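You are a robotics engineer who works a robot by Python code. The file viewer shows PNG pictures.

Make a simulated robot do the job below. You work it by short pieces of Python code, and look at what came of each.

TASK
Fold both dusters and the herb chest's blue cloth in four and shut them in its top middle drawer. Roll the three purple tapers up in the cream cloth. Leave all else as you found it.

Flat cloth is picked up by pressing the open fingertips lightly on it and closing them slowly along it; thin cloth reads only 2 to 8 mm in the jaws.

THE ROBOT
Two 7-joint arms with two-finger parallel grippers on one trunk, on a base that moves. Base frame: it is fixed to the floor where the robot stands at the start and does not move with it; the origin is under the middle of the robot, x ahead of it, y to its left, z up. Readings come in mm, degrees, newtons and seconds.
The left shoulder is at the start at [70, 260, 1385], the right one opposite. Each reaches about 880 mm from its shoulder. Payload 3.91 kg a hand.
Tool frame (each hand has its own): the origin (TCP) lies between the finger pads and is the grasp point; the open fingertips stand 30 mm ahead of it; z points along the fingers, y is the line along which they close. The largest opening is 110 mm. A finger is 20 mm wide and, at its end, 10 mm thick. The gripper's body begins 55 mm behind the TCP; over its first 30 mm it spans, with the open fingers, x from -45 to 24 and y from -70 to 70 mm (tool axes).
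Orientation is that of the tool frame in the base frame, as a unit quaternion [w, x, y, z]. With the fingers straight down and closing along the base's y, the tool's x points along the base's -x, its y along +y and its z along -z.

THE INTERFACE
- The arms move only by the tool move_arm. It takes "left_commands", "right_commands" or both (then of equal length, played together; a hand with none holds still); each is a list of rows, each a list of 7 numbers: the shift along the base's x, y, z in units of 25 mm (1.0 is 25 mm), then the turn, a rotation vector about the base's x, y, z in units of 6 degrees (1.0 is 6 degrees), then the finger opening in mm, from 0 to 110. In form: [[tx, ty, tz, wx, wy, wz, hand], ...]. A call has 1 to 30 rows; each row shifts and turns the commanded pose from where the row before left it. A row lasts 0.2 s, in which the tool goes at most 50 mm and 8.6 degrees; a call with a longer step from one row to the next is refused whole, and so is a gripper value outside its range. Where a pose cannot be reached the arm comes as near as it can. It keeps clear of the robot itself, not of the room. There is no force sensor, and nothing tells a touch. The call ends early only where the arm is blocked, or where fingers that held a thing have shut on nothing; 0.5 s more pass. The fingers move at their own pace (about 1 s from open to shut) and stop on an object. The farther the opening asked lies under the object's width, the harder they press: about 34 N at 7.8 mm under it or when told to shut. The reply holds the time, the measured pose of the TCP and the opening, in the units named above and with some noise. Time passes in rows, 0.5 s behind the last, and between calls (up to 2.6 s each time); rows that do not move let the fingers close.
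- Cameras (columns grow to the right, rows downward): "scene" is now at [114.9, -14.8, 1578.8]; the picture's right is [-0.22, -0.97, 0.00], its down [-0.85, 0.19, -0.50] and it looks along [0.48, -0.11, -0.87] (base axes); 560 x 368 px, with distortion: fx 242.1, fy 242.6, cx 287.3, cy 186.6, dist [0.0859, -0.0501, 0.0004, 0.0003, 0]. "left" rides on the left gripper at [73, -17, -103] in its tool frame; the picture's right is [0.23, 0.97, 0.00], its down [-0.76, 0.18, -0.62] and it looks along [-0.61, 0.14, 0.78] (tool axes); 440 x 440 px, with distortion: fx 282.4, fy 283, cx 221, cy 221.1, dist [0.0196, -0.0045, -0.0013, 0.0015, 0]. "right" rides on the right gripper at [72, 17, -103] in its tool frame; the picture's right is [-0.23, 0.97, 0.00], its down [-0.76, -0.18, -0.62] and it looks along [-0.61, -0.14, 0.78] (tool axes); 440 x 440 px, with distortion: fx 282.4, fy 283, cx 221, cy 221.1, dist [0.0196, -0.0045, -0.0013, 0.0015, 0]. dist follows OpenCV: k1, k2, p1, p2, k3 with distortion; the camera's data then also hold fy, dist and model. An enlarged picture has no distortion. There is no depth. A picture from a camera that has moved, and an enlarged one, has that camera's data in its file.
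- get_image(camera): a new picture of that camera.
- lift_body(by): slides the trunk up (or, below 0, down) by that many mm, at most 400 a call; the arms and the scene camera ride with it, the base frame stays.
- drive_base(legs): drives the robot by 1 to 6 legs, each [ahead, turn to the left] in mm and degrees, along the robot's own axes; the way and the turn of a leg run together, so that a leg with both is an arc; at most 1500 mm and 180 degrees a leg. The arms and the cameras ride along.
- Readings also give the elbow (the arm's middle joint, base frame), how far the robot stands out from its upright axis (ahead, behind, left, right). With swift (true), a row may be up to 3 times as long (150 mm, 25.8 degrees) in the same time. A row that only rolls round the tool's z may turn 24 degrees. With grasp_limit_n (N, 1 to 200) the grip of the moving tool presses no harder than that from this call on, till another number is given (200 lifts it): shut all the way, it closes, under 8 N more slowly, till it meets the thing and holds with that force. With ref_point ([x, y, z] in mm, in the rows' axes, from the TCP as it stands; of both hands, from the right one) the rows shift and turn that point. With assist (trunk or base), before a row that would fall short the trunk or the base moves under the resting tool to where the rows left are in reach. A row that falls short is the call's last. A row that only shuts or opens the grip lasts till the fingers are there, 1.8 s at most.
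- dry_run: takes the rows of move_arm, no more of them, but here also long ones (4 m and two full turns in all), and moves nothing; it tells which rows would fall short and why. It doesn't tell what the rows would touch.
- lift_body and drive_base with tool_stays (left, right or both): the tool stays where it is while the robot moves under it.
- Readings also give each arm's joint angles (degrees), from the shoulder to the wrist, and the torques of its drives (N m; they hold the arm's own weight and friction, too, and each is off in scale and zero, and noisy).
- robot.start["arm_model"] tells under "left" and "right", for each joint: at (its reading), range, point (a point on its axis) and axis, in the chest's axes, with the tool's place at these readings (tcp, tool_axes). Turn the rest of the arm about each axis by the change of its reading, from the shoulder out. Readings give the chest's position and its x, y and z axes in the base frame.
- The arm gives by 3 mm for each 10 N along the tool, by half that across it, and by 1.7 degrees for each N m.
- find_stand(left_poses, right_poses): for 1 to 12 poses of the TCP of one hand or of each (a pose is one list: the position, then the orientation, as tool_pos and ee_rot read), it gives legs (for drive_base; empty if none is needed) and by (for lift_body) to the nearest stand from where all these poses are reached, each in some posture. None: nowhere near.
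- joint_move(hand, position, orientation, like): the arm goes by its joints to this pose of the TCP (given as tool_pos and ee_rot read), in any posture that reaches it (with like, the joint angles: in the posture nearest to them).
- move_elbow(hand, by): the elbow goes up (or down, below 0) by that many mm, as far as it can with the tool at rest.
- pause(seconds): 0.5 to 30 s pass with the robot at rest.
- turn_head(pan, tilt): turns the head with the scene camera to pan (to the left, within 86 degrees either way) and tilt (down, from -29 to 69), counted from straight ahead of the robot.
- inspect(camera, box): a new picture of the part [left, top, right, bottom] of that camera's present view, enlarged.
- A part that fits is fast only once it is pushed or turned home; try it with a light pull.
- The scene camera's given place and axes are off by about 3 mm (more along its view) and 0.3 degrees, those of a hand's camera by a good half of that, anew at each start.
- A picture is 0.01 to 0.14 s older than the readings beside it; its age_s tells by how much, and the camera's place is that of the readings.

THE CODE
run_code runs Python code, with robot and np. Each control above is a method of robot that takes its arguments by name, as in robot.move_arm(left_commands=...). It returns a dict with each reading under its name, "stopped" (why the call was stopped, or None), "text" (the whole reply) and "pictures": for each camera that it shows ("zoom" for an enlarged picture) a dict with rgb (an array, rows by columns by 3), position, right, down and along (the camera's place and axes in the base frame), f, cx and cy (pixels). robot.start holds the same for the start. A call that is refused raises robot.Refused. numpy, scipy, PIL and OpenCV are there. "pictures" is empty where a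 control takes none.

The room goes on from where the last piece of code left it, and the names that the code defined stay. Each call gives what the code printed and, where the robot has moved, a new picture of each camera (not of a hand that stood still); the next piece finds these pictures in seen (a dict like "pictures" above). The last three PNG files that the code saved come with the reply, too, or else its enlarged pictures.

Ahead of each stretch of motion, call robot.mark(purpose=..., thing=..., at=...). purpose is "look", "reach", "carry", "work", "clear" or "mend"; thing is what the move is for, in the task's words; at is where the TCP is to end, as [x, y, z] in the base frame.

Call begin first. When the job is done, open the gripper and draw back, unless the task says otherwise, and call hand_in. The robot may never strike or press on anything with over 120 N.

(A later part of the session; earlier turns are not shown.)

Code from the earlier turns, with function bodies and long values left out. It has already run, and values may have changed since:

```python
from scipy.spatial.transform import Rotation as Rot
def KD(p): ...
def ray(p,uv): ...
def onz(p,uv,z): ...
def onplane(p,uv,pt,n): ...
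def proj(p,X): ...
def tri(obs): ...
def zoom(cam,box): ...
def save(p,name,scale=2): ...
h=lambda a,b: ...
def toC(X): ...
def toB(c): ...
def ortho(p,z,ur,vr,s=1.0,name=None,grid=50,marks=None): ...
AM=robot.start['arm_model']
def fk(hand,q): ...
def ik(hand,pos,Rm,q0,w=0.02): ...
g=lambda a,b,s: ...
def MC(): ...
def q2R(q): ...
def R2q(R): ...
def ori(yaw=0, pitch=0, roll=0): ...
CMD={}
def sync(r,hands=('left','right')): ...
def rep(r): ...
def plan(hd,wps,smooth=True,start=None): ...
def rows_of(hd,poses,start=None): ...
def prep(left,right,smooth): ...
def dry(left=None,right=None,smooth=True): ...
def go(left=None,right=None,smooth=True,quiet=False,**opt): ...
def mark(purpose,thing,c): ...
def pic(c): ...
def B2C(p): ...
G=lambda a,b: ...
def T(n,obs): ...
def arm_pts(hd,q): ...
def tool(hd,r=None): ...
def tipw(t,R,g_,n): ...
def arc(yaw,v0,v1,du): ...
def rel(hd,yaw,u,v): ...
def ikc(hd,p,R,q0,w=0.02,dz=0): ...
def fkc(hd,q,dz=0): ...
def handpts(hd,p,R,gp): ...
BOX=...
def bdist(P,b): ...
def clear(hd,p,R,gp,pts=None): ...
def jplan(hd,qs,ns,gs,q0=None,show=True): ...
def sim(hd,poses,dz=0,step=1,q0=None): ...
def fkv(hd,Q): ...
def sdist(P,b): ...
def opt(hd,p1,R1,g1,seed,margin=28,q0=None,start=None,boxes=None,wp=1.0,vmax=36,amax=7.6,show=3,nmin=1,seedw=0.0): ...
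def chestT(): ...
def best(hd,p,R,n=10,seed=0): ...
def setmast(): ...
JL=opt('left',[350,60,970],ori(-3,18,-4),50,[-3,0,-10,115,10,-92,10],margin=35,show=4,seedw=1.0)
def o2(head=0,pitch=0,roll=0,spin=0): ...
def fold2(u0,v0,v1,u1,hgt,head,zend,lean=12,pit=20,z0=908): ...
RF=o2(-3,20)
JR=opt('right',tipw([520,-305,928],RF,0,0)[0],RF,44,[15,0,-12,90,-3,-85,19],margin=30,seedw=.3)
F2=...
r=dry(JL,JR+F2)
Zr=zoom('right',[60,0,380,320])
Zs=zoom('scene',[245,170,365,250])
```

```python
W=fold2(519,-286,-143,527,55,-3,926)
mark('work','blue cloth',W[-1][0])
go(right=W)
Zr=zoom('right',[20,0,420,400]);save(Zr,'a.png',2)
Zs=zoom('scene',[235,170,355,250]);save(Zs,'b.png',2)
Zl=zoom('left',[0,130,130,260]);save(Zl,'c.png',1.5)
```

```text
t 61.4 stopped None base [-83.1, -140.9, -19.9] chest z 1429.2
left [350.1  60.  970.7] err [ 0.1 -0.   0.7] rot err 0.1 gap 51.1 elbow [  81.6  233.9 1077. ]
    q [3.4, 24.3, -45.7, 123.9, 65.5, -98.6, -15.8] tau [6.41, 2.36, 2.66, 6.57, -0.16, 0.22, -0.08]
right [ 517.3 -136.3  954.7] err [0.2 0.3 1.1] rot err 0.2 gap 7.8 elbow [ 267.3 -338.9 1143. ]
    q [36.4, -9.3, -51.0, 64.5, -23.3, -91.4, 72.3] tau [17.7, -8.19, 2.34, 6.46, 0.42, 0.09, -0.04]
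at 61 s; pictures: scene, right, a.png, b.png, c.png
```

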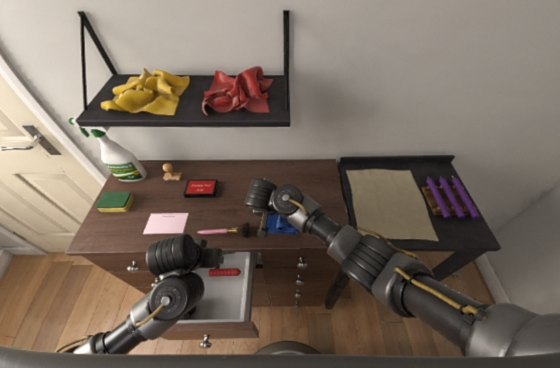

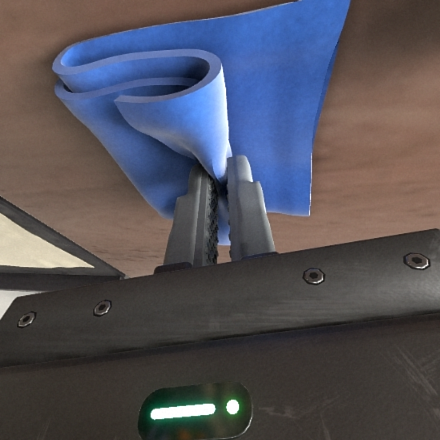

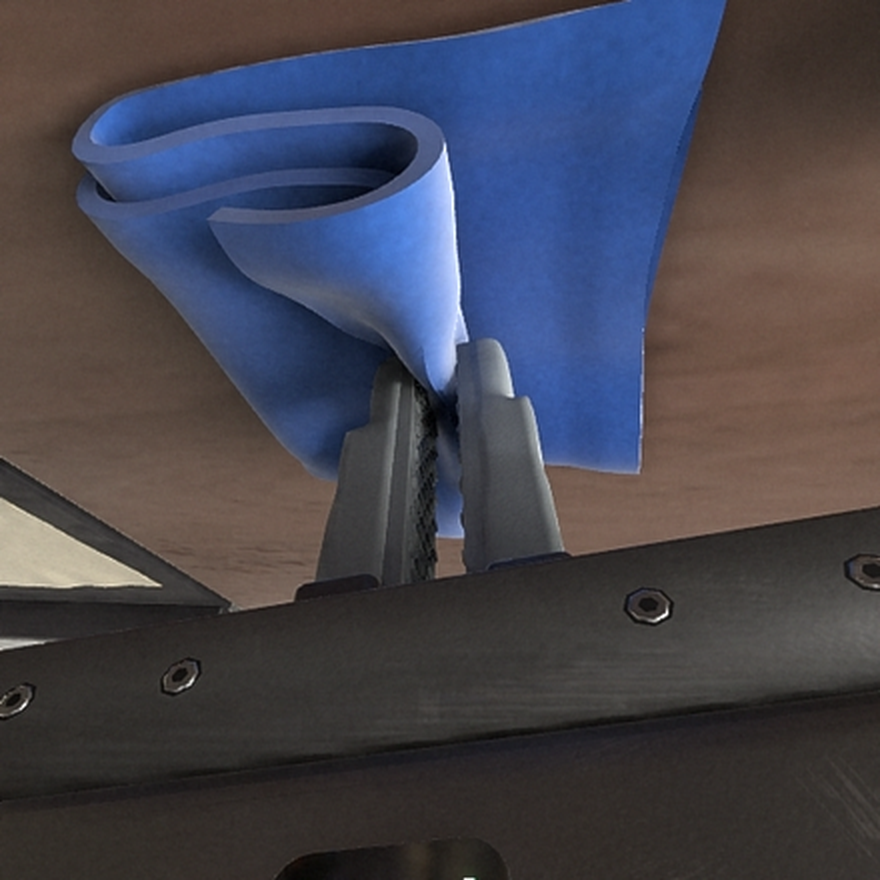

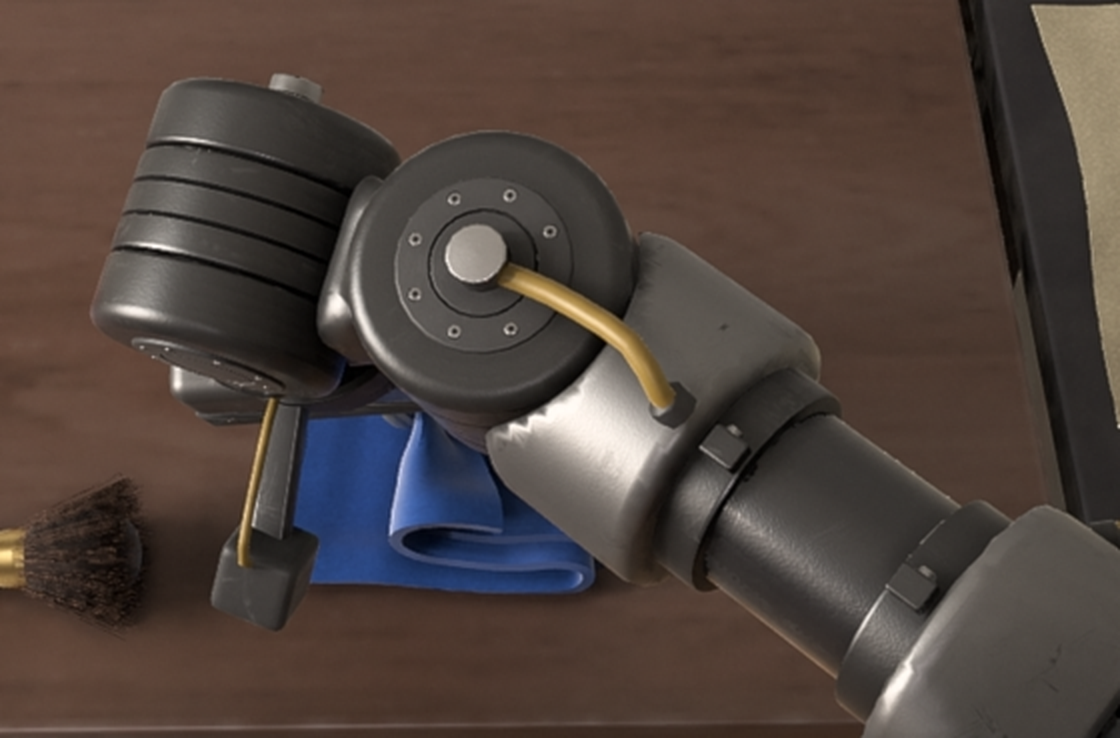

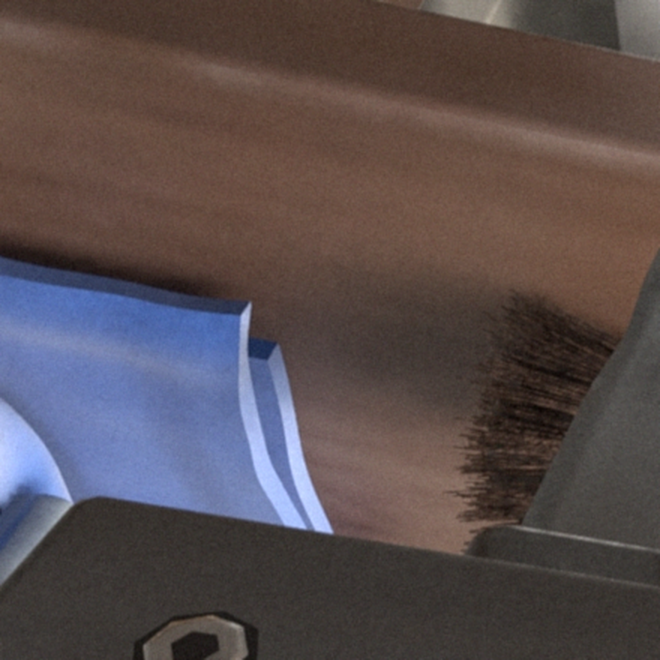

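```python
mark('clear','blue cloth',[512,-100,960])
go(right=[(None,None,34,1)],quiet=True)
Zr0=zoom('right',[20,0,420,400]);save(Zr0,'a.png',2)
W=[tipw([527,-122,929],o2(-3,23,-12),None,2),tipw([527,-98,936],o2(-3,27,-12),None,2)]
r=dry(None,W)
if 'every' in r['text']: go(right=W)
Zr=zoom('right',[20,0,420,400]);save(Zr,'b.png',2)
```

```text
right_commands 4 max step 12.9 mm 2.0 deg
every row is in reach
t 63.4 stopped None base [-83.1, -140.9, -19.9] chest z 1429.2
left [349.9  60.3 970.6] err [-0.1  0.3  0.6] rot err 0.1 gap 51.1 elbow [  81.6  233.9 1077. ]
    q [3.4, 24.3, -45.7, 123.9, 65.5, -98.6, -15.8] tau [6.71, 2.79, 2.7, 6.57, -0.16, 0.2, -0.07]
right [513.7 -90.8 962.8] err [0.  0.9 0.7] rot err 0.2 gap 33.8 elbow [ 276.9 -317.6 1158. ]
    q [39.8, -12.1, -62.5, 61.8, -18.3, -88.5, 77.4] tau [17.67, -8.76, 3.31, 5.79, 0.59, 0.11, -0.05]
at 63 s; pictures: scene, right, a.png, b.png
```

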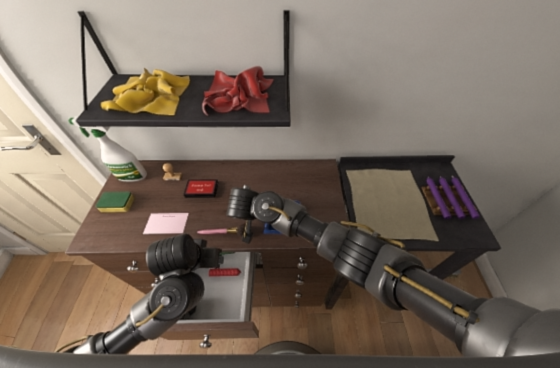

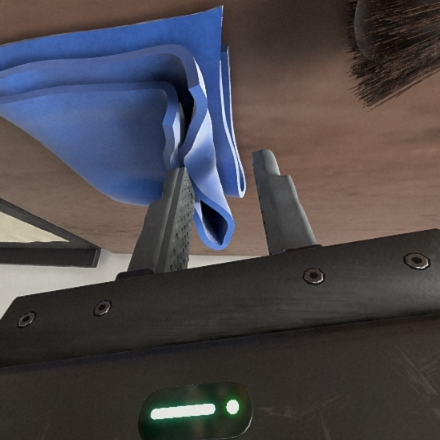

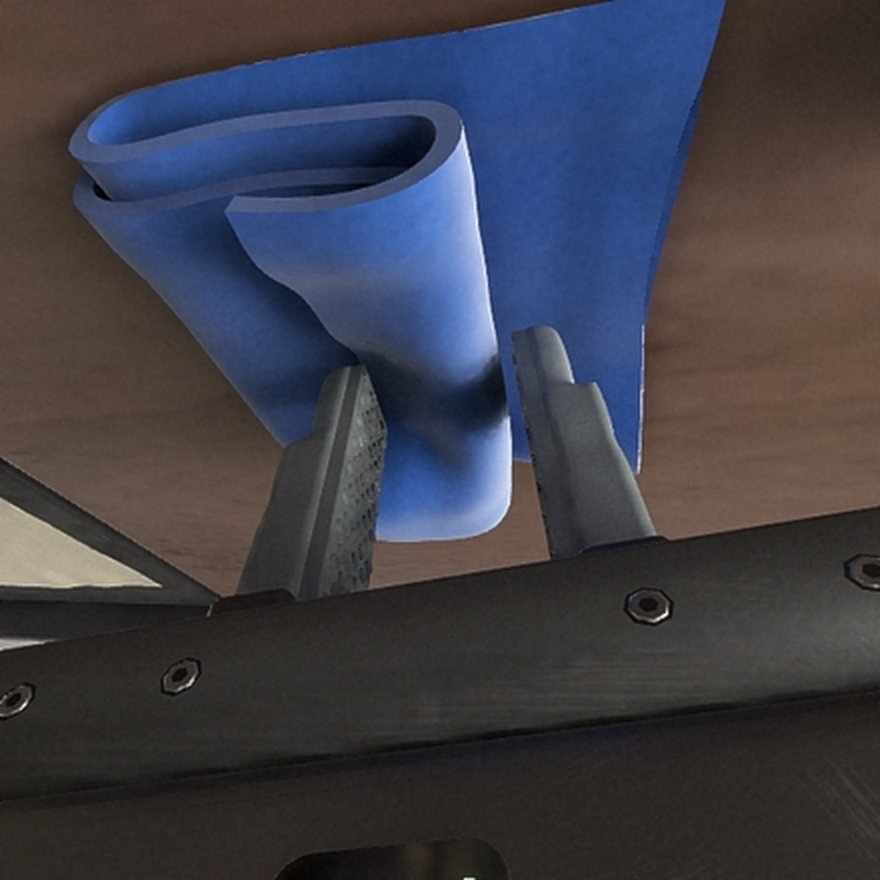

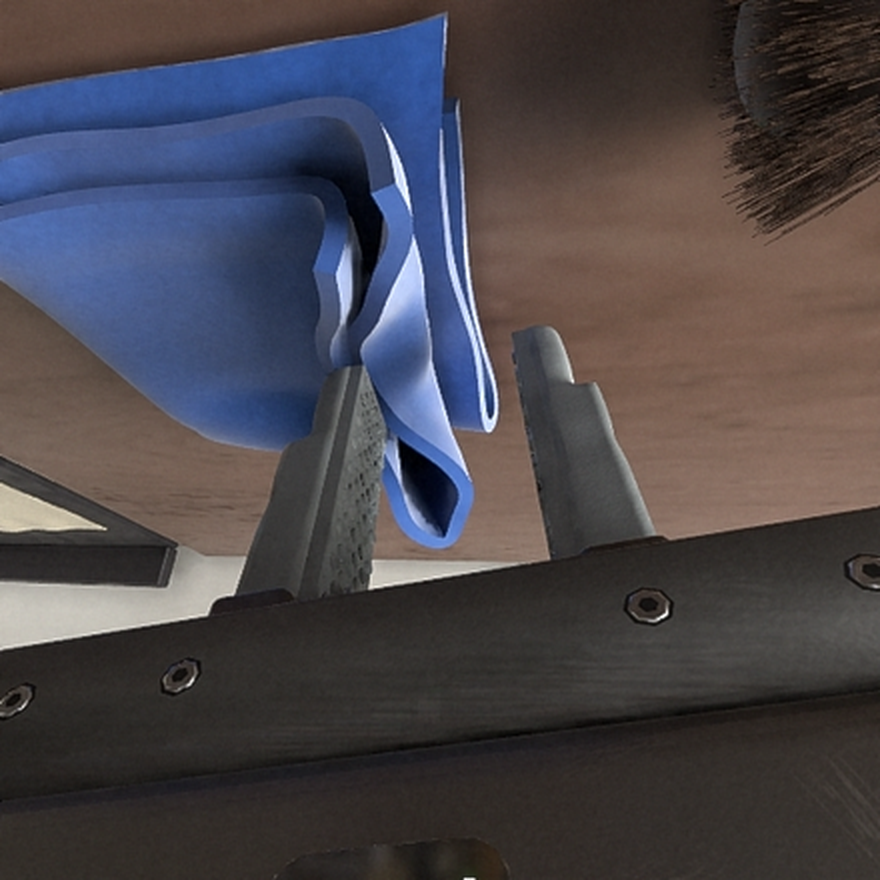

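```python
W=[tipw([530,-88,931],o2(-3,30,-10),28,1),tipw([531,-78,924],o2(-3,33,-8),24,2)]
r=dry(None,W)
if 'every' in r['text']: go(right=W)
Zr=zoom('right',[20,0,420,400]);save(Zr,'b.png',2)
```

```text
right_commands 3 max step 10.7 mm 3.6 deg
every row is in reach
t 64.5 stopped None base [-83.1, -140.9, -19.9] chest z 1429.3
left [350.2  60.1 970.6] err [0.2 0.1 0.6] rot err 0.1 gap 51.1 elbow [  81.6  233.9 1077. ]
    q [3.4, 24.2, -45.6, 123.8, 65.6, -98.6, -16.0] tau [6.45, 2.37, 2.67, 6.44, -0.17, 0.2, -0.03]
right [514.9 -72.9 950. ] err [0.1 0.7 1.1] rot err 0.2 gap 23.9 elbow [ 283.2 -320.7 1164. ]
    q [41.9, -11.3, -71.9, 60.6, -16.9, -81.2, 86.2] tau [17.23, -8.39, 4.06, 5.58, 0.76, 0.06, 0.01]
at 65 s; pictures: scene, right, b.png
```

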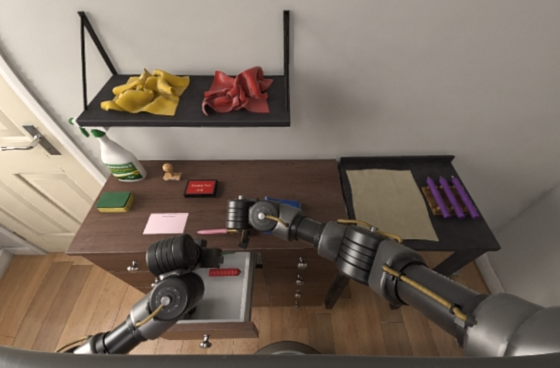

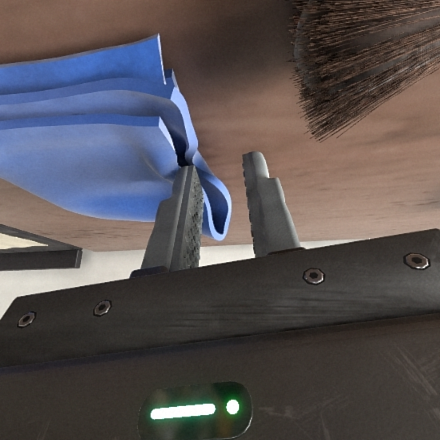

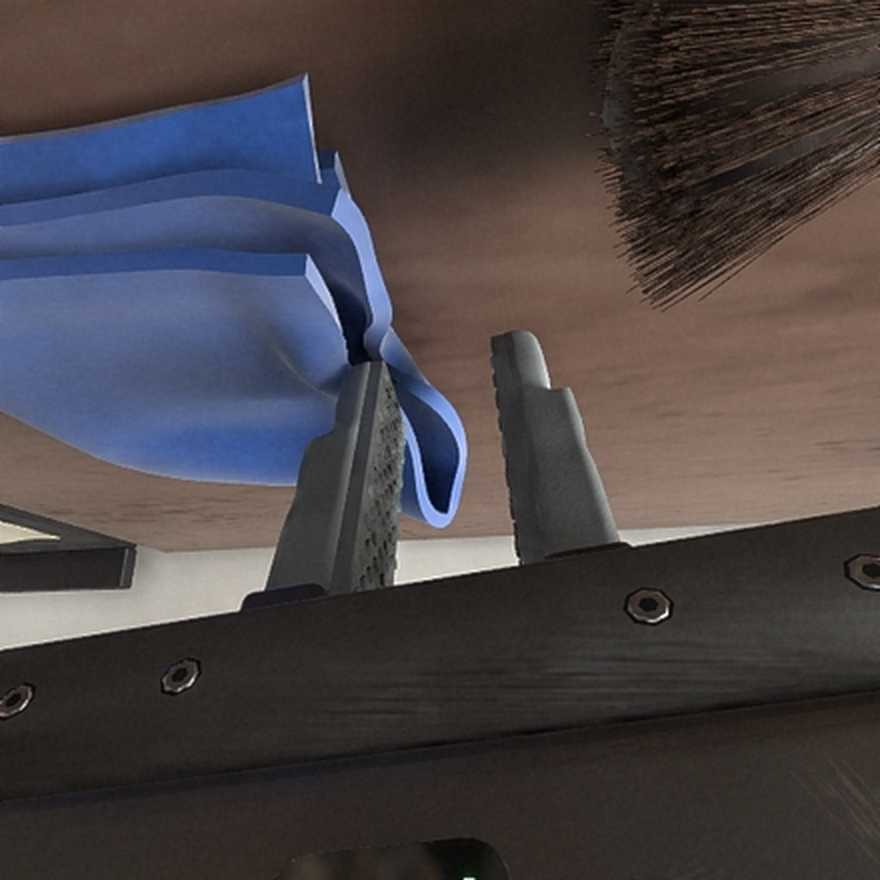

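```python
p=CMD['right'][0].copy()
w1=plan('right',[(p+[-4,2,28],None,None,2)]);q1=sim('right',w1,step=9)
JR=opt('right',[450,-350,1080],o2(10,50),44,[10,5,-20,120,0,-85,20],margin=45,q0=q1,start=w1[-1],show=4)
r=dry(None,w1+JR)
if 'every' in r['text']:
    mark('clear','blue cloth',[450,-350,1080]);go(right=w1+JR)
    Zs=zoom('scene',[235,180,325,245]);save(Zs,'a.png',2)
    Zl=zoom('left',[0,130,130,260]);save(Zl,'c.png',1.5)
```

```text
1 [512.9 -72.6 962.9] q [ 41.7 -11.  -70.5  63.4 -17.9 -83.8  85.7] e0 elb [ 283.6 -322.9 1163.1] chest 28
2 [510.9 -71.6 976.9] q [ 41.5 -10.8 -68.8  66.  -18.7 -86.4  85.1] e0 elb [ 283.4 -324.2 1162.4] chest 42
opt right rows 9 len 304 straight 303 turn 24 q end [ 23.9  40.3 -52.5 128.5 -16.8 -74.   71.9] end err 0.0
1 [ 507.5 -103.9  986.4] q [ 39.5  -4.2 -67.3  76.9 -20.5 -87.6  84.5] e0 elb [ 280.  -367.2 1147.6] chest 52
5 [ 483.5 -229.2 1030. ] q [ 32.   18.2 -59.4 108.4 -25.2 -84.8  81.1] e0 elb [ 238.5 -515.6 1125.9] chest 98
9 [ 450. -350. 1080.] q [ 27.8  42.  -57.5 128.5 -16.6 -74.   75.9] e0 elb [ 182.3 -656.4 1173.2] chest 151
right_commands 11 max step 33.7 mm 2.9 deg
every row is in reach
t 67.4 stopped None base [-83.1, -140.9, -19.9] chest z 1429.6
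left [350.2  60.3 970.5] err [0.2 0.3 0.5] rot err 0.1 gap 51.1 elbow [  81.6  233.9 1077. ]
    q [3.3, 24.2, -45.6, 123.8, 65.6, -98.6, -16.0] tau [6.96, 2.85, 2.71, 6.54, -0.14, 0.23, -0.07]
right [ 450.  -349.1 1081. ] err [-0.   0.9  1. ] rot err 0.2 gap 44.0 elbow [ 184. -656. 1174.]
    q [28.2, 41.9, -57.0, 128.6, -19.8, -74.2, 78.6] tau [12.35, 4.73, 5.39, 4.64, 1.08, 0.18, -0.01]
at 67 s; pictures: scene, right, a.png, c.png
```

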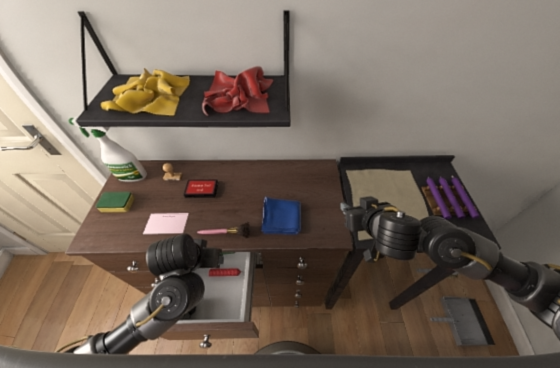

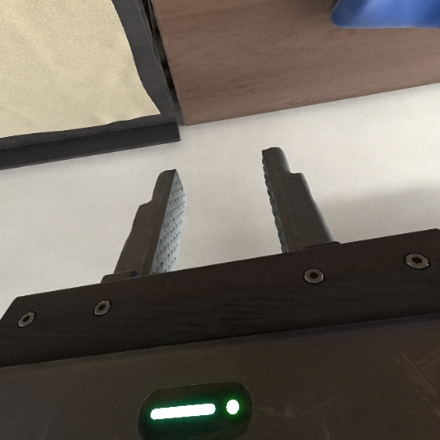

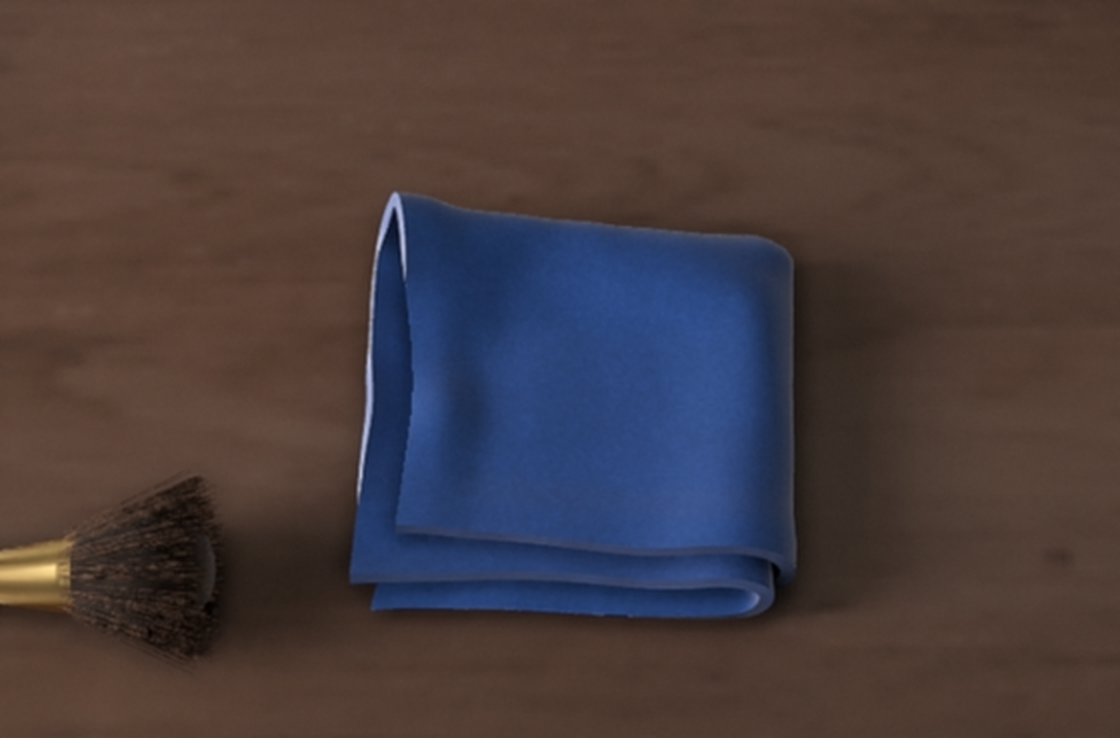

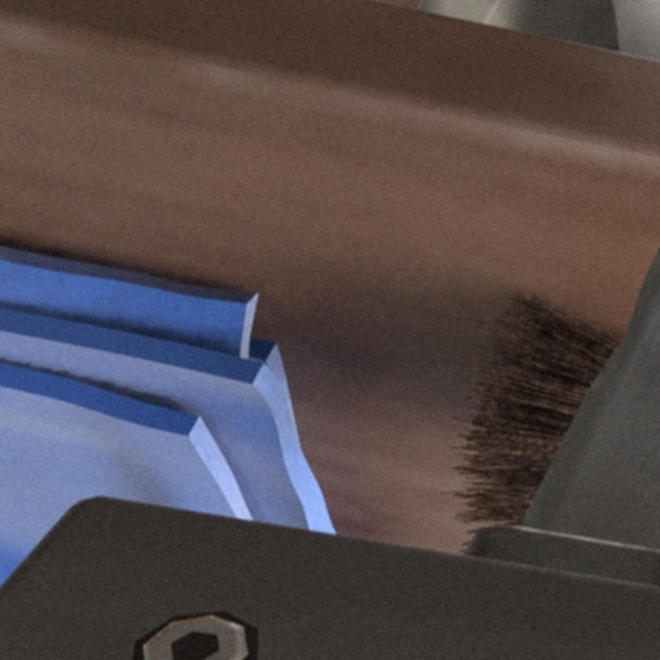

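```python
print([toC(onz(Zs,h(*uv),z)) for uv,z in [((397,530),914),((350,582),910),((371,609),906),((412,380),916),((367,380),910),((397,192),930),((793,260),918),((770,612),910)]])
RP=o2(-3,8)
JL=opt('left',tipw([530,-125,942],RP,0,0)[0],RP,48,[22,-10,-15,75,10,-92,10],margin=30,seedw=.3)
RDp=o2(0,-2)
def carry(u0,v0,hang,zf,ud=316,vd=78,RP=RP):
    zt=902+hang+45
    return [tipw([u0,v0-8,935],RP,None,2),tipw([u0-15,v0-12,zt],o2(-3,14),None,3),tipw([400,-50,zt],o2(-2,14),None,5),tipw([ud+5,vd-42,zt-45],o2(0,6),None,4),tipw([ud,vd-hang*0.72,zf+hang+25],RDp,None,5)]
C=plan('left',[tipw([530,-132,908],RP,None,2)]+carry(530,-132,62,717)+[tipw([316,55,765],RDp,None,3),tipw([316,78,735],RDp,None,3)],start=JL[-1])
sim('left',C,step=3,q0=opt.q);dry(JL+C)
```

```text
[array([483.5, -93.2, 914. ]), array([468.8, -79.9, 910. ]), array([462.2, -86. , 906. ]), array([533.4, -95.7, 916. ]), array([537.3, -81.4, 910. ]), array([593.4, -89.5, 930. ]), array([ 574.6, -212.8,  918. ]), array([ 458. , -201.4,  910. ])]
opt left rows 8 len 256 straight 255 turn 12 q end [ 27.9  -9.4 -32.3  75.3  25.2 -97.6   6.1] end err 0.0
1 [372.7  37.6 967.7] q [  6.9  20.9 -47.  119.3  64.3 -98.4 -14.7] e0 elb [ 103.4  212.8 1072.9] chest 43
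4 [440.4 -30.3 964.8] q [ 16.3   9.  -46.9 103.2  61.3 -98.4 -14.9] e0 elb [ 164.5  135.4 1073.3] chest 30
7 [ 505.6 -100.6  966.7] q [ 26.1  -5.7 -40.9  80.3  55.9 -97.6 -16.6] e0 elb [ 222.9   39.9 1103.5] chest 33
8 [ 525.8 -124.8  971.7] q [ 30.8 -10.9 -37.9  70.2  52.9 -97.5 -16.1] e0 elb [ 245.9    7.1 1125.8] chest 39
1 [ 525.8 -128.2  946.6] q [ 29.  -13.6 -33.1  66.   49.9 -91.1 -16.7] e0 elb [ 235.3   -8.1 1123.8] chest 14
4 [ 525.8 -139.8  964.7] q [ 30.4 -13.  -36.6  67.7  49.5 -94.8 -13.3] e0 elb [ 242.6   -5.9 1127.8] chest 32
7 [ 507.8 -143.6 1038.1] q [  34.9   -3.6  -53.6   86.1   53.7 -108.6   -2.1] e0 elb [ 267.1   48.2 1131.4] shelf 79
10 [ 443.7  -97.2 1038.1] q [  20.8    2.   -41.2  107.5   16.8 -112.    23.6] e0 elb [ 194.2   90.6 1083.6] chest 105
13 [ 369.5  -25.1 1034.2] q [   3.4    4.   -25.9  123.9   -0.  -112.    25.4] e18 elb [  88.4  112.5 1053.4] chest 108
16 [317.9  36.  993.8] q [  -7.4    3.6  -14.3  127.4   -0.  -112.    15.4] e11 elb [  18.8  116.3 1050.6] drawer 91
19 [317.2  34.3 895.4] q [  -8.3    2.4  -13.2  110.7    0.5 -100.9   13.6] e0 elb [  13.2  109.1 1050.7] drawer 0
22 [317.   37.3 818.4] q [ -7.    1.  -11.1  95.    0.1 -90.   11.8] e0 elb [  22.   100.8 1050.1] drawer -14
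25 [317.   62.5 784.1] q [ -6.6   0.7  -6.2  88.3  -1.8 -83.5   8.7] e0 elb [  24.6  101.6 1050. ] drawer -48
27 [317.  78. 765.] q [ -6.    0.8  -3.5  84.   -3.1 -79.9   7.3] e0 elb [  28.6  103.5 1049.9] drawer -50
left_commands 35 max step 39.2 mm 3.6 deg
left hand would fall short: row 18, 19, 20, 21, 22 (row 18: joint 6 at its end (1 is at the shoulder); short by 24.0 mm and 2.0 degrees; another posture of the arm reaches the last pose; with assist the robot looks for a place from which the rows are in reach)
at 67 s; pictures: scene
```

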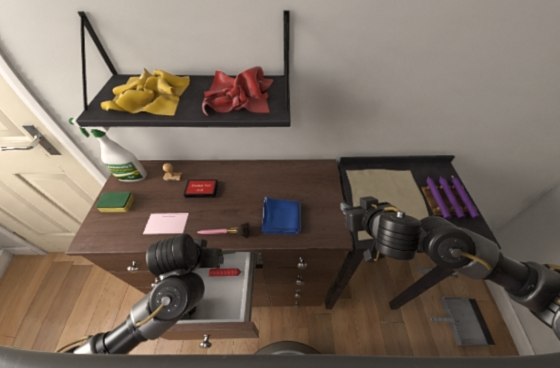

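```python
mark('reach','blue cloth',[526,-124,937])
go(JL)
Zl=zoom('left',[20,0,420,400]);save(Zl,'a.png',2)
```

```text
t 70.2 stopped None base [-83.1, -140.9, -19.9] chest z 1429.6
left [ 526.4 -124.8  971.7] err [ 0.6 -0.  -0. ] rot err 0.1 gap 48.4 elbow [ 245.3    7.1 1126. ]
    q [30.6, -10.9, -37.5, 70.4, 51.5, -97.4, -14.9] tau [16.27, -8.6, 0.69, 6.82, -0.13, 0.17, 0.01]
right [ 449.8 -349.5 1081.1] err [-0.2  0.5  1.1] rot err 0.2 gap 44.0 elbow [ 184.9 -655.7 1174. ]
    q [28.2, 41.8, -57.0, 128.6, -19.8, -74.3, 78.6] tau [12.62, 5.18, 5.37, 4.89, 1.07, 0.26, -0.03]
at 70 s; pictures: scene, left, a.png
```

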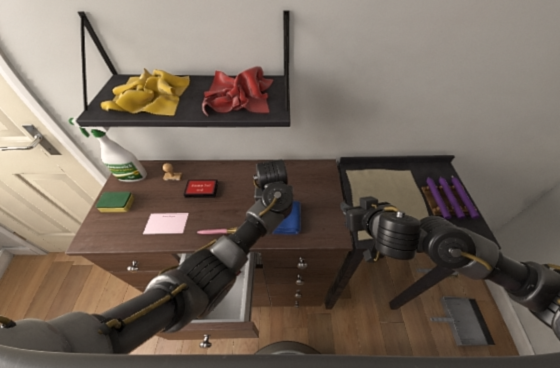

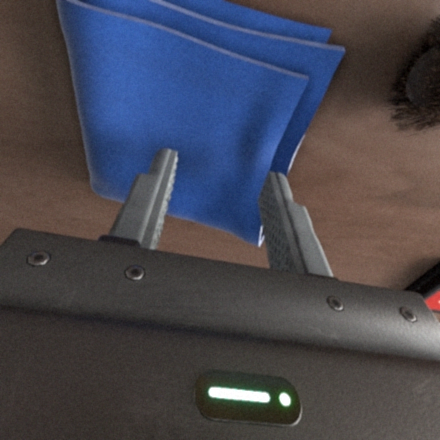

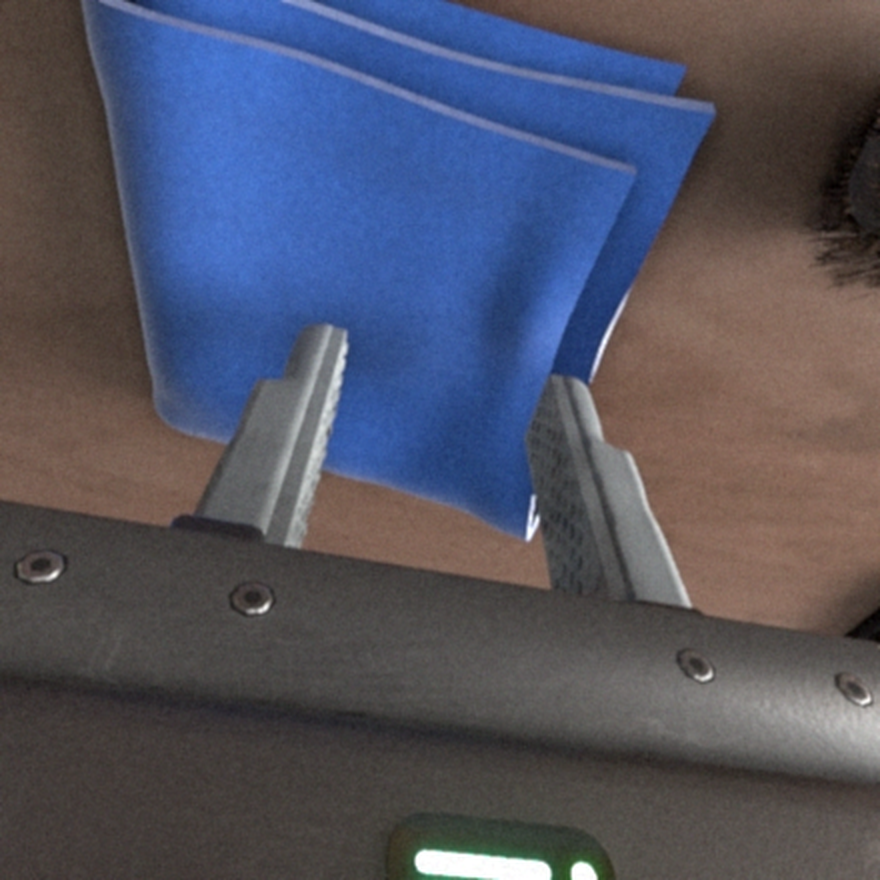

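```python
print(T('top corner',[(Zl,h(636,172)),(Zs,h(397,530))]),T('3rd corner',[(Zl,h(715,110)),(Zs,h(350,582))]),toC(onz(Zl,h(556,360),916)))
go([tipw([526,-127,915],RP,None,2),tipw([526,-127,906.5],RP,None,2)])
mark('carry','blue cloth',[316,78,765])
go([tipw([526,-136,906.5],RP,8,8),(None,None,0,1),(None,None,0,1)],smooth=False)
Zl=zoom('left',[20,0,420,400]);save(Zl,'a.png',2)
```

```text
top corner [484.7 -91.9 914.6] [1.9, 1.9]
3rd corner [471.3 -78.3 908.3] [1.9, 1.9]
[484.7 -91.9 914.6] [471.3 -78.3 908.3] [537.3 -93.1 916. ]
t 72.2 stopped None base [-83.1, -140.9, -19.9] chest z 1429.1
left [ 523.1 -126.8  941.3] err [ 1.3 -0.   5.1] rot err 0.3 gap 48.0 elbow [ 223.7   14.4 1109. ]
    q [26.2, -10.3, -30.2, 71.5, 21.2, -92.0, 8.4] tau [10.01, -6.74, -0.7, 4.2, -0.13, -0.27, 0.01]
right [ 449.2 -349.5 1081.4] err [-0.8  0.5  1.4] rot err 0.1 gap 44.0 elbow [ 184.6 -654.7 1173. ]
    q [28.1, 41.6, -56.3, 128.6, -21.5, -74.3, 79.8] tau [12.62, 5.07, 5.31, 4.91, 1.0, 0.26, 0.0]
t 74.6 stopped None base [-83.1, -140.9, -19.9] chest z 1429.8
left [ 522.9 -136.1  942.7] err [ 1.1 -0.3  6.5] rot err 0.4 gap 15.2 elbow [ 226.6   12.2 1112. ]
    q [26.7, -10.6, -29.9, 70.6, 14.1, -91.9, 15.3] tau [8.38, -7.65, -0.84, 2.37, -0.31, -0.17, 0.0]
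right [ 448.5 -349.3 1081.9] err [-1.5  0.7  1.9] rot err 0.1 gap 44.0 elbow [ 184.9 -655.7 1174. ]
    q [28.2, 41.8, -57.1, 128.6, -19.5, -74.3, 78.4] tau [12.46, 5.06, 5.48, 4.93, 1.06, 0.28, -0.05]
at 75 s; pictures: scene, left, a.png
```

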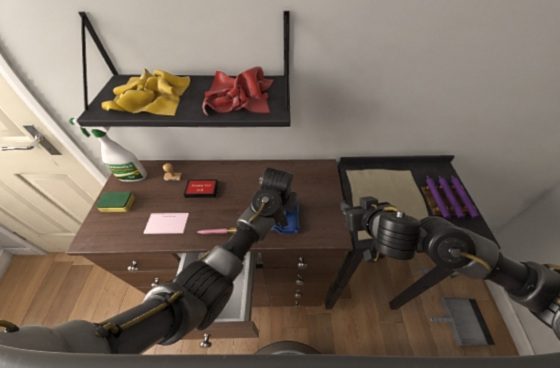

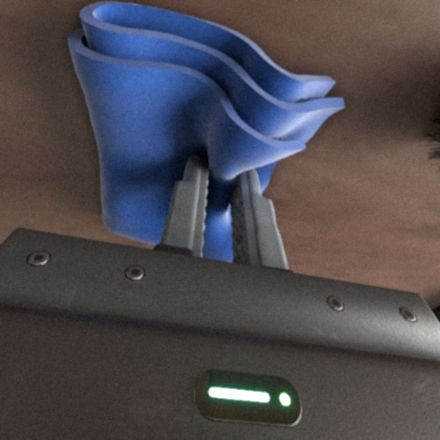

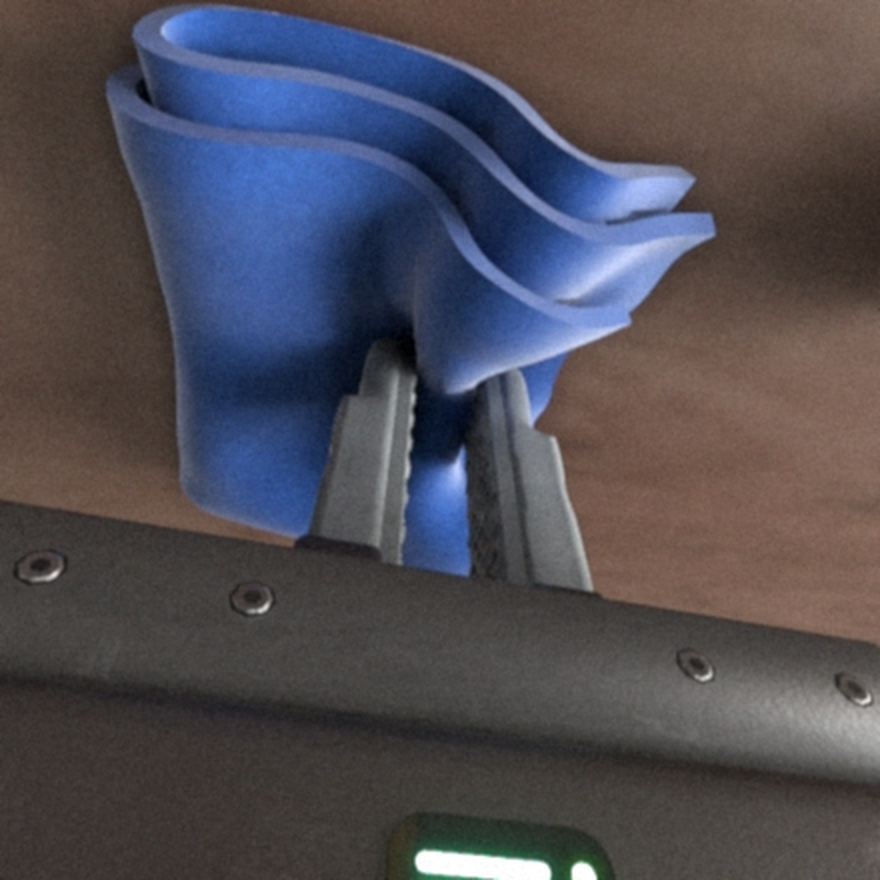

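```python
go([tipw([525,-140,935],RP,None,2),tipw([512,-142,985],o2(-3,15),None,3)])
Zl=zoom('left',[20,0,420,400]);save(Zl,'a.png',2)
Zs=zoom('scene',[235,170,335,245]);save(Zs,'b.png',2)
```

```text
t 76.2 stopped None base [-83.1, -140.9, -19.9] chest z 1429.7
left [ 504.7 -142.4 1013.5] err [ 0.5 -0.8 -0.5] rot err 0.3 gap 14.6 elbow [ 223.4   39.7 1104. ]
    q [26.1, -5.7, -38.8, 88.8, 16.7, -101.3, 20.7] tau [15.17, -7.99, 1.64, 7.13, -0.04, 0.28, -0.08]
right [ 449.7 -349.8 1081.1] err [-0.3  0.2  1.1] rot err 0.2 gap 44.0 elbow [ 184.9 -655.7 1174. ]
    q [28.2, 41.8, -57.1, 128.6, -19.6, -74.3, 78.5] tau [12.8, 5.3, 5.41, 4.93, 1.05, 0.23, -0.04]
at 77 s; pictures: scene, left, a.png, b.png
```

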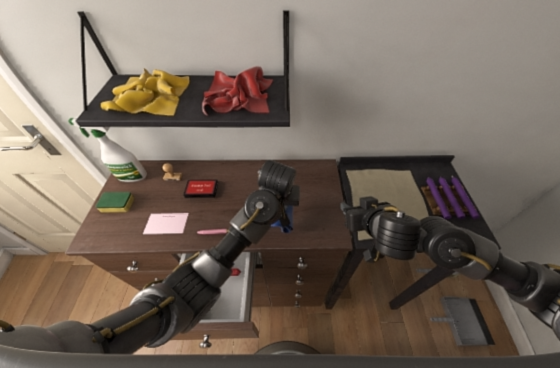

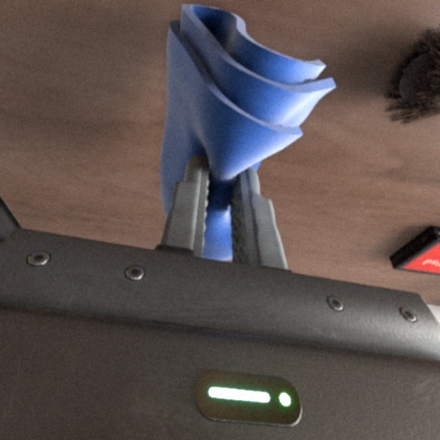

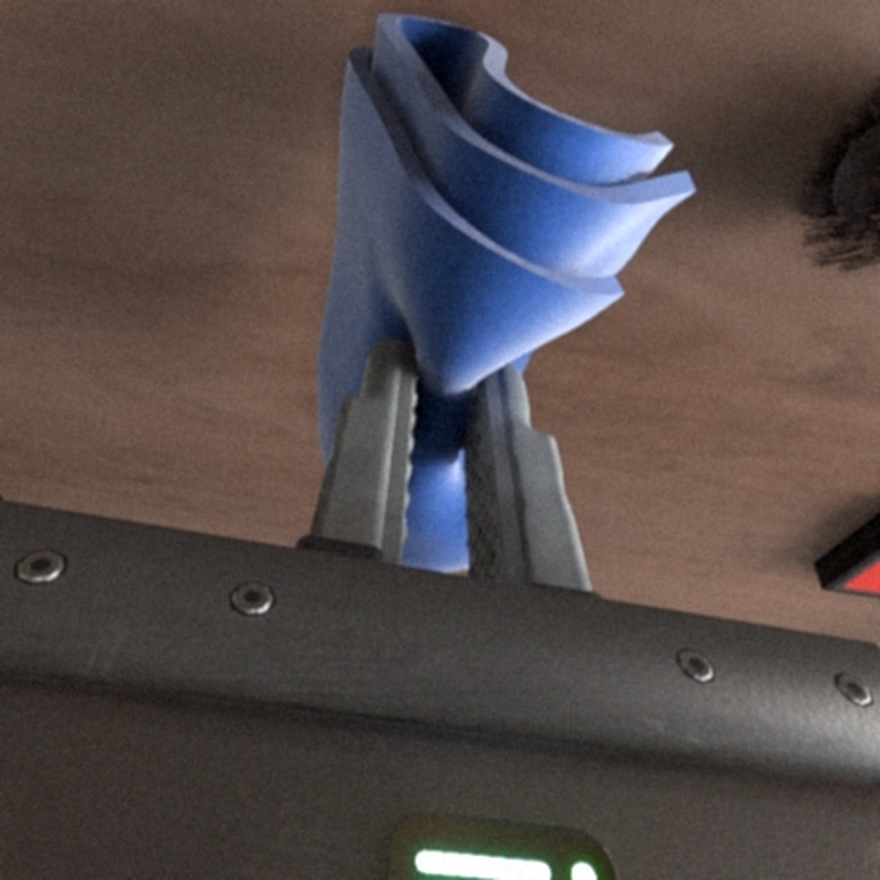

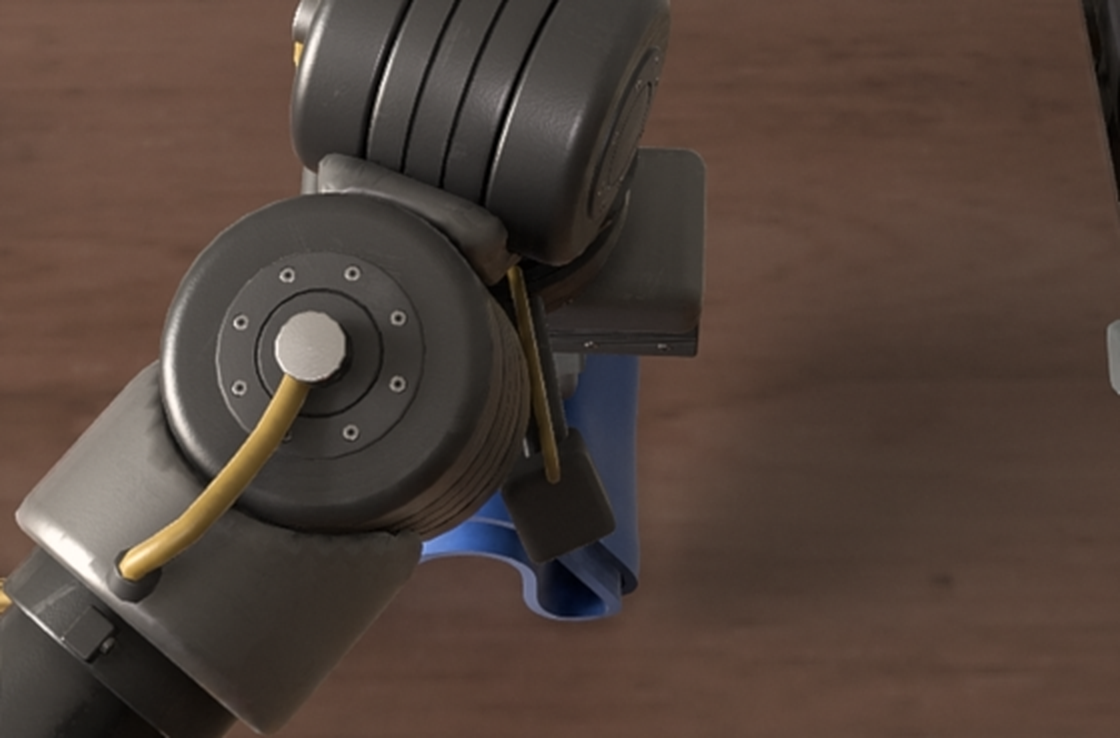

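```python
del BOX['drawer']
BOX.update({'dR':((217,424),(-38,-26),(697,836)),'dL':((217,424),(178,190),(697,836)),'dF':((217,231),(-38,190),(697,836)),'dP':((199,217),(-71,220),(697,872)),'dB':((217,424),(-38,190),(690,717))})
def handpts(hd,p,R,gp):
    s=-1 if hd=='left' else 1
    L=[[x,y,30] for x in(-10,10) for y in(-gp/2-10,gp/2+10)]+[[x,y,z] for x in(-22,24) for y in(-70,70) for z in(-55,-80,-105)]+[[-50,y,z] for y in(-20,20) for z in(-55,-110)]+[[x,17*s+y,z] for x in(62,97) for y in(-17,17) for z in(-92,-112,-132)]
    return np.array(L,float)@R.T+p
W=[tipw([440,-118,985],o2(-3,20),None,3),tipw([352,-40,965],o2(-2,19),None,4),tipw([324,18,900],o2(0,7),None,3),tipw([319,27,830],o2(0,-1),None,3),tipw([318,33,790],o2(0,-3),None,2),tipw([318,55,758],o2(0,-4),None,3),tipw([318,76,734],o2(0,-4),None,3)]
sim('left',plan('left',W),step=2);r=dry(W)
if 'every' in r['text']:
    go(W)
    Zl=zoom('left',[20,0,420,400]);save(Zl,'a.png',2)
    Zs=zoom('scene',[135,240,275,355]);save(Zs,'b.png',2)
```

```text
1 [ 478.5 -136.4 1013.9] q [  23.6   -2.2  -43.    95.7   17.2 -102.4   23.9] e0 elb [ 208.7   61.9 1093.1] chest 80
3 [ 429.8 -117.5 1013.2] q [  19.9    5.6  -50.4  107.8   17.4 -103.4   31.5] e0 elb [ 185.2  110.5 1080.3] chest 80
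5 [ 379.7  -82.6 1007.2] q [  15.3   12.8  -53.4  117.9   17.3 -105.3   35.9] e0 elb [ 154.7  157.3 1073.4] chest 80
7 [342.2 -39.7 993.4] q [   9.4   19.9  -53.2  124.6   18.3 -103.3   36.5] e0 elb [ 116.6  203.8 1073.5] chest 83
9 [323.9   5.  954.3] q [  -0.1   17.7  -41.1  121.5   26.5 -102.7   18. ] e0 elb [  61.3  194.6 1063. ] chest 76
11 [319.9  22.  906.6] q [  -4.1   11.5  -31.6  112.4   29.3 -100.6    4.8] e0 elb [  37.7  158.7 1054.8] dR 55
13 [319.5  27.  860. ] q [ -4.8   5.5 -24.3 102.   28.6 -97.1  -3.1] e0 elb [  34.4  122.7 1050.8] chest 42
15 [319.6  33.  820. ] q [ -4.9   1.2 -18.1  93.3  26.7 -91.2  -7.8] e0 elb [  34.3   97.5 1050.1] chest 37
17 [320.   47.  797.1] q [ -4.8  -0.9 -12.7  88.5  24.4 -87.3 -11. ] e0 elb [  35.5   86.5 1050.3] dR 15
19 [320.1  62.1 779.1] q [ -4.5  -2.2  -7.9  84.7  22.1 -84.1 -13.4] e0 elb [  38.2   80.4 1050.6] dP 14
21 [320.1  76.  763.9] q [ -4.   -3.1  -3.8  81.4  19.8 -81.  -15.1] e0 elb [  41.5   77.  1050.8] dP 13
left_commands 21 max step 33.6 mm 4.1 deg
every row is in reach
t 82.1 stopped None base [-83.1, -140.9, -19.9] chest z 1430.3
left [322.5  71.1 772.7] err [ 2.5 -4.9  8.8] rot err 1.2 gap 14.9 elbow [  40.8   74.5 1052. ]
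    q [-4.1, -3.5, -3.0, 83.0, 18.4, -82.2, -15.1] tau [-0.52, 3.37, 2.34, 0.35, 0.75, 0.68, 0.01]
right [ 448.4 -351.8 1081.3] err [-1.6 -1.8  1.3] rot err 0.0 gap 44.0 elbow [ 184.3 -656.9 1175. ]
    q [28.3, 42.0, -57.6, 128.5, -18.4, -74.2, 77.7] tau [12.98, 5.15, 5.61, 5.05, 0.94, 0.28, 0.02]
at 82 s; pictures: scene, left, a.png, b.png
```

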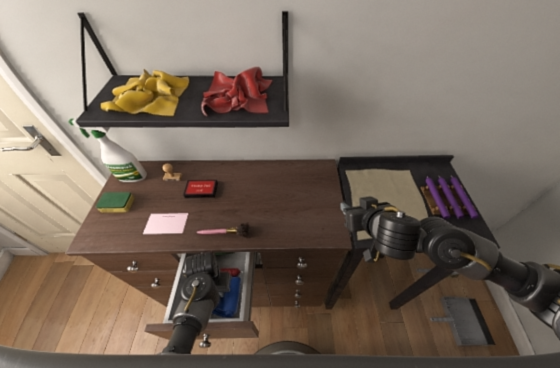

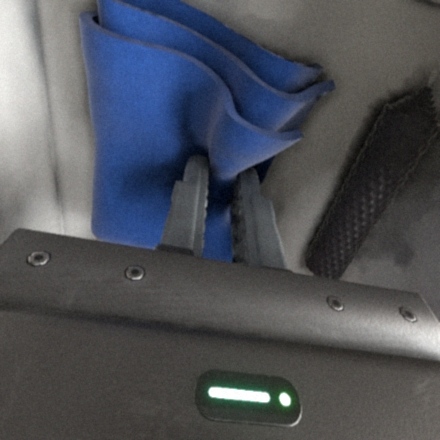

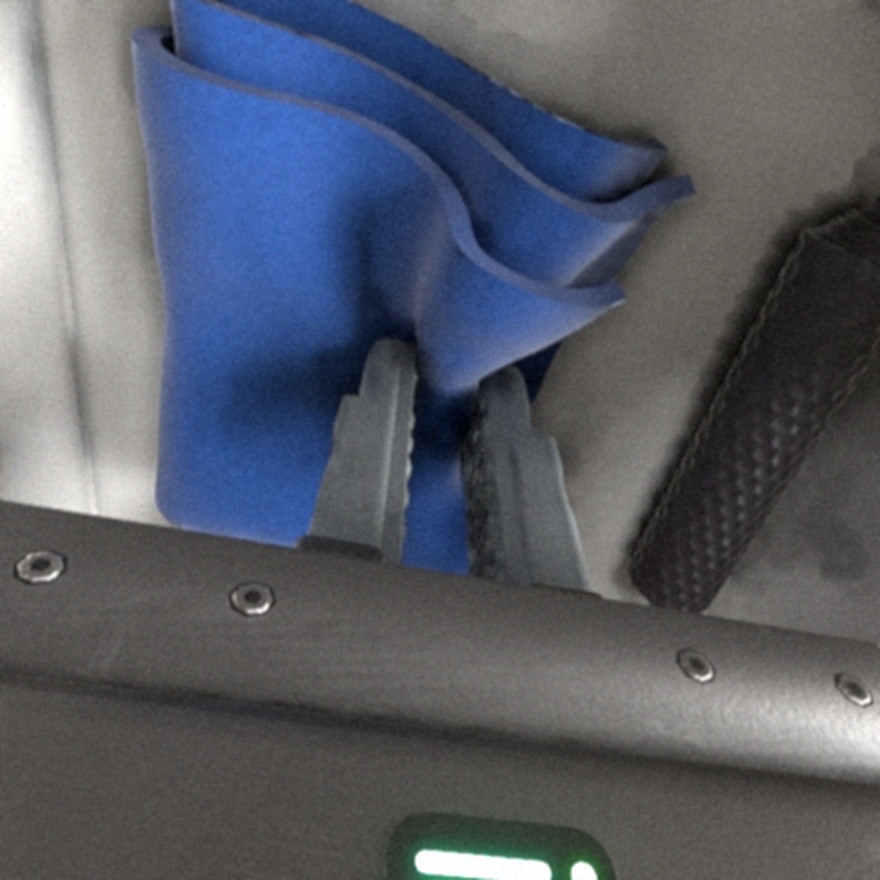

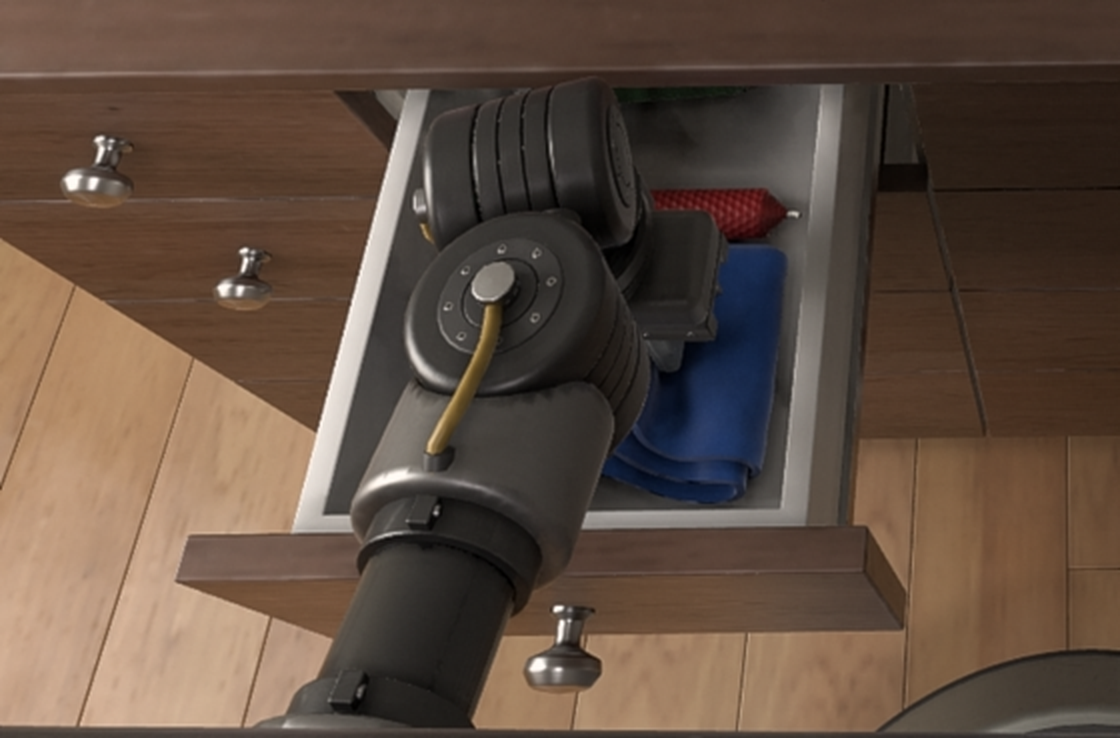

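```python
BOX['dB']=((217,424),(-38,190),(690,731))
R_=CMD['left'][1]
mark('clear','blue cloth',[320,72,830])
go([tipw([320,72,741],R_,None,1),tipw([320,70,740],R_,50,6),tipw([320,70,756],R_,None,2),tipw([319,70,810],o2(0,-2),None,2)],smooth=False)
Zl=zoom('left',[20,0,420,400]);save(Zl,'a.png',2)
Zs=zoom('scene',[135,240,275,355]);save(Zs,'b.png',2)
```

```text
t 84.8 stopped None base [-83.1, -140.9, -19.9] chest z 1430.0
left [321.   69.5 839.5] err [ 0.9 -0.5 -0.5] rot err 0.1 gap 50.2 elbow [  24.1  110.1 1051. ]
    q [-6.5, 2.6, -12.5, 98.7, 23.1, -94.0, -9.9] tau [6.06, -1.42, 0.16, 7.18, -0.14, -0.06, -0.08]
right [ 449.9 -349.7 1081. ] err [-0.1  0.3  1. ] rot err 0.2 gap 44.0 elbow [ 184. -656. 1175.]
    q [28.3, 41.9, -57.5, 128.5, -18.6, -74.2, 77.8] tau [12.34, 5.05, 5.49, 5.01, 0.99, 0.24, -0.03]
at 85 s; pictures: scene, left, a.png, b.png
```

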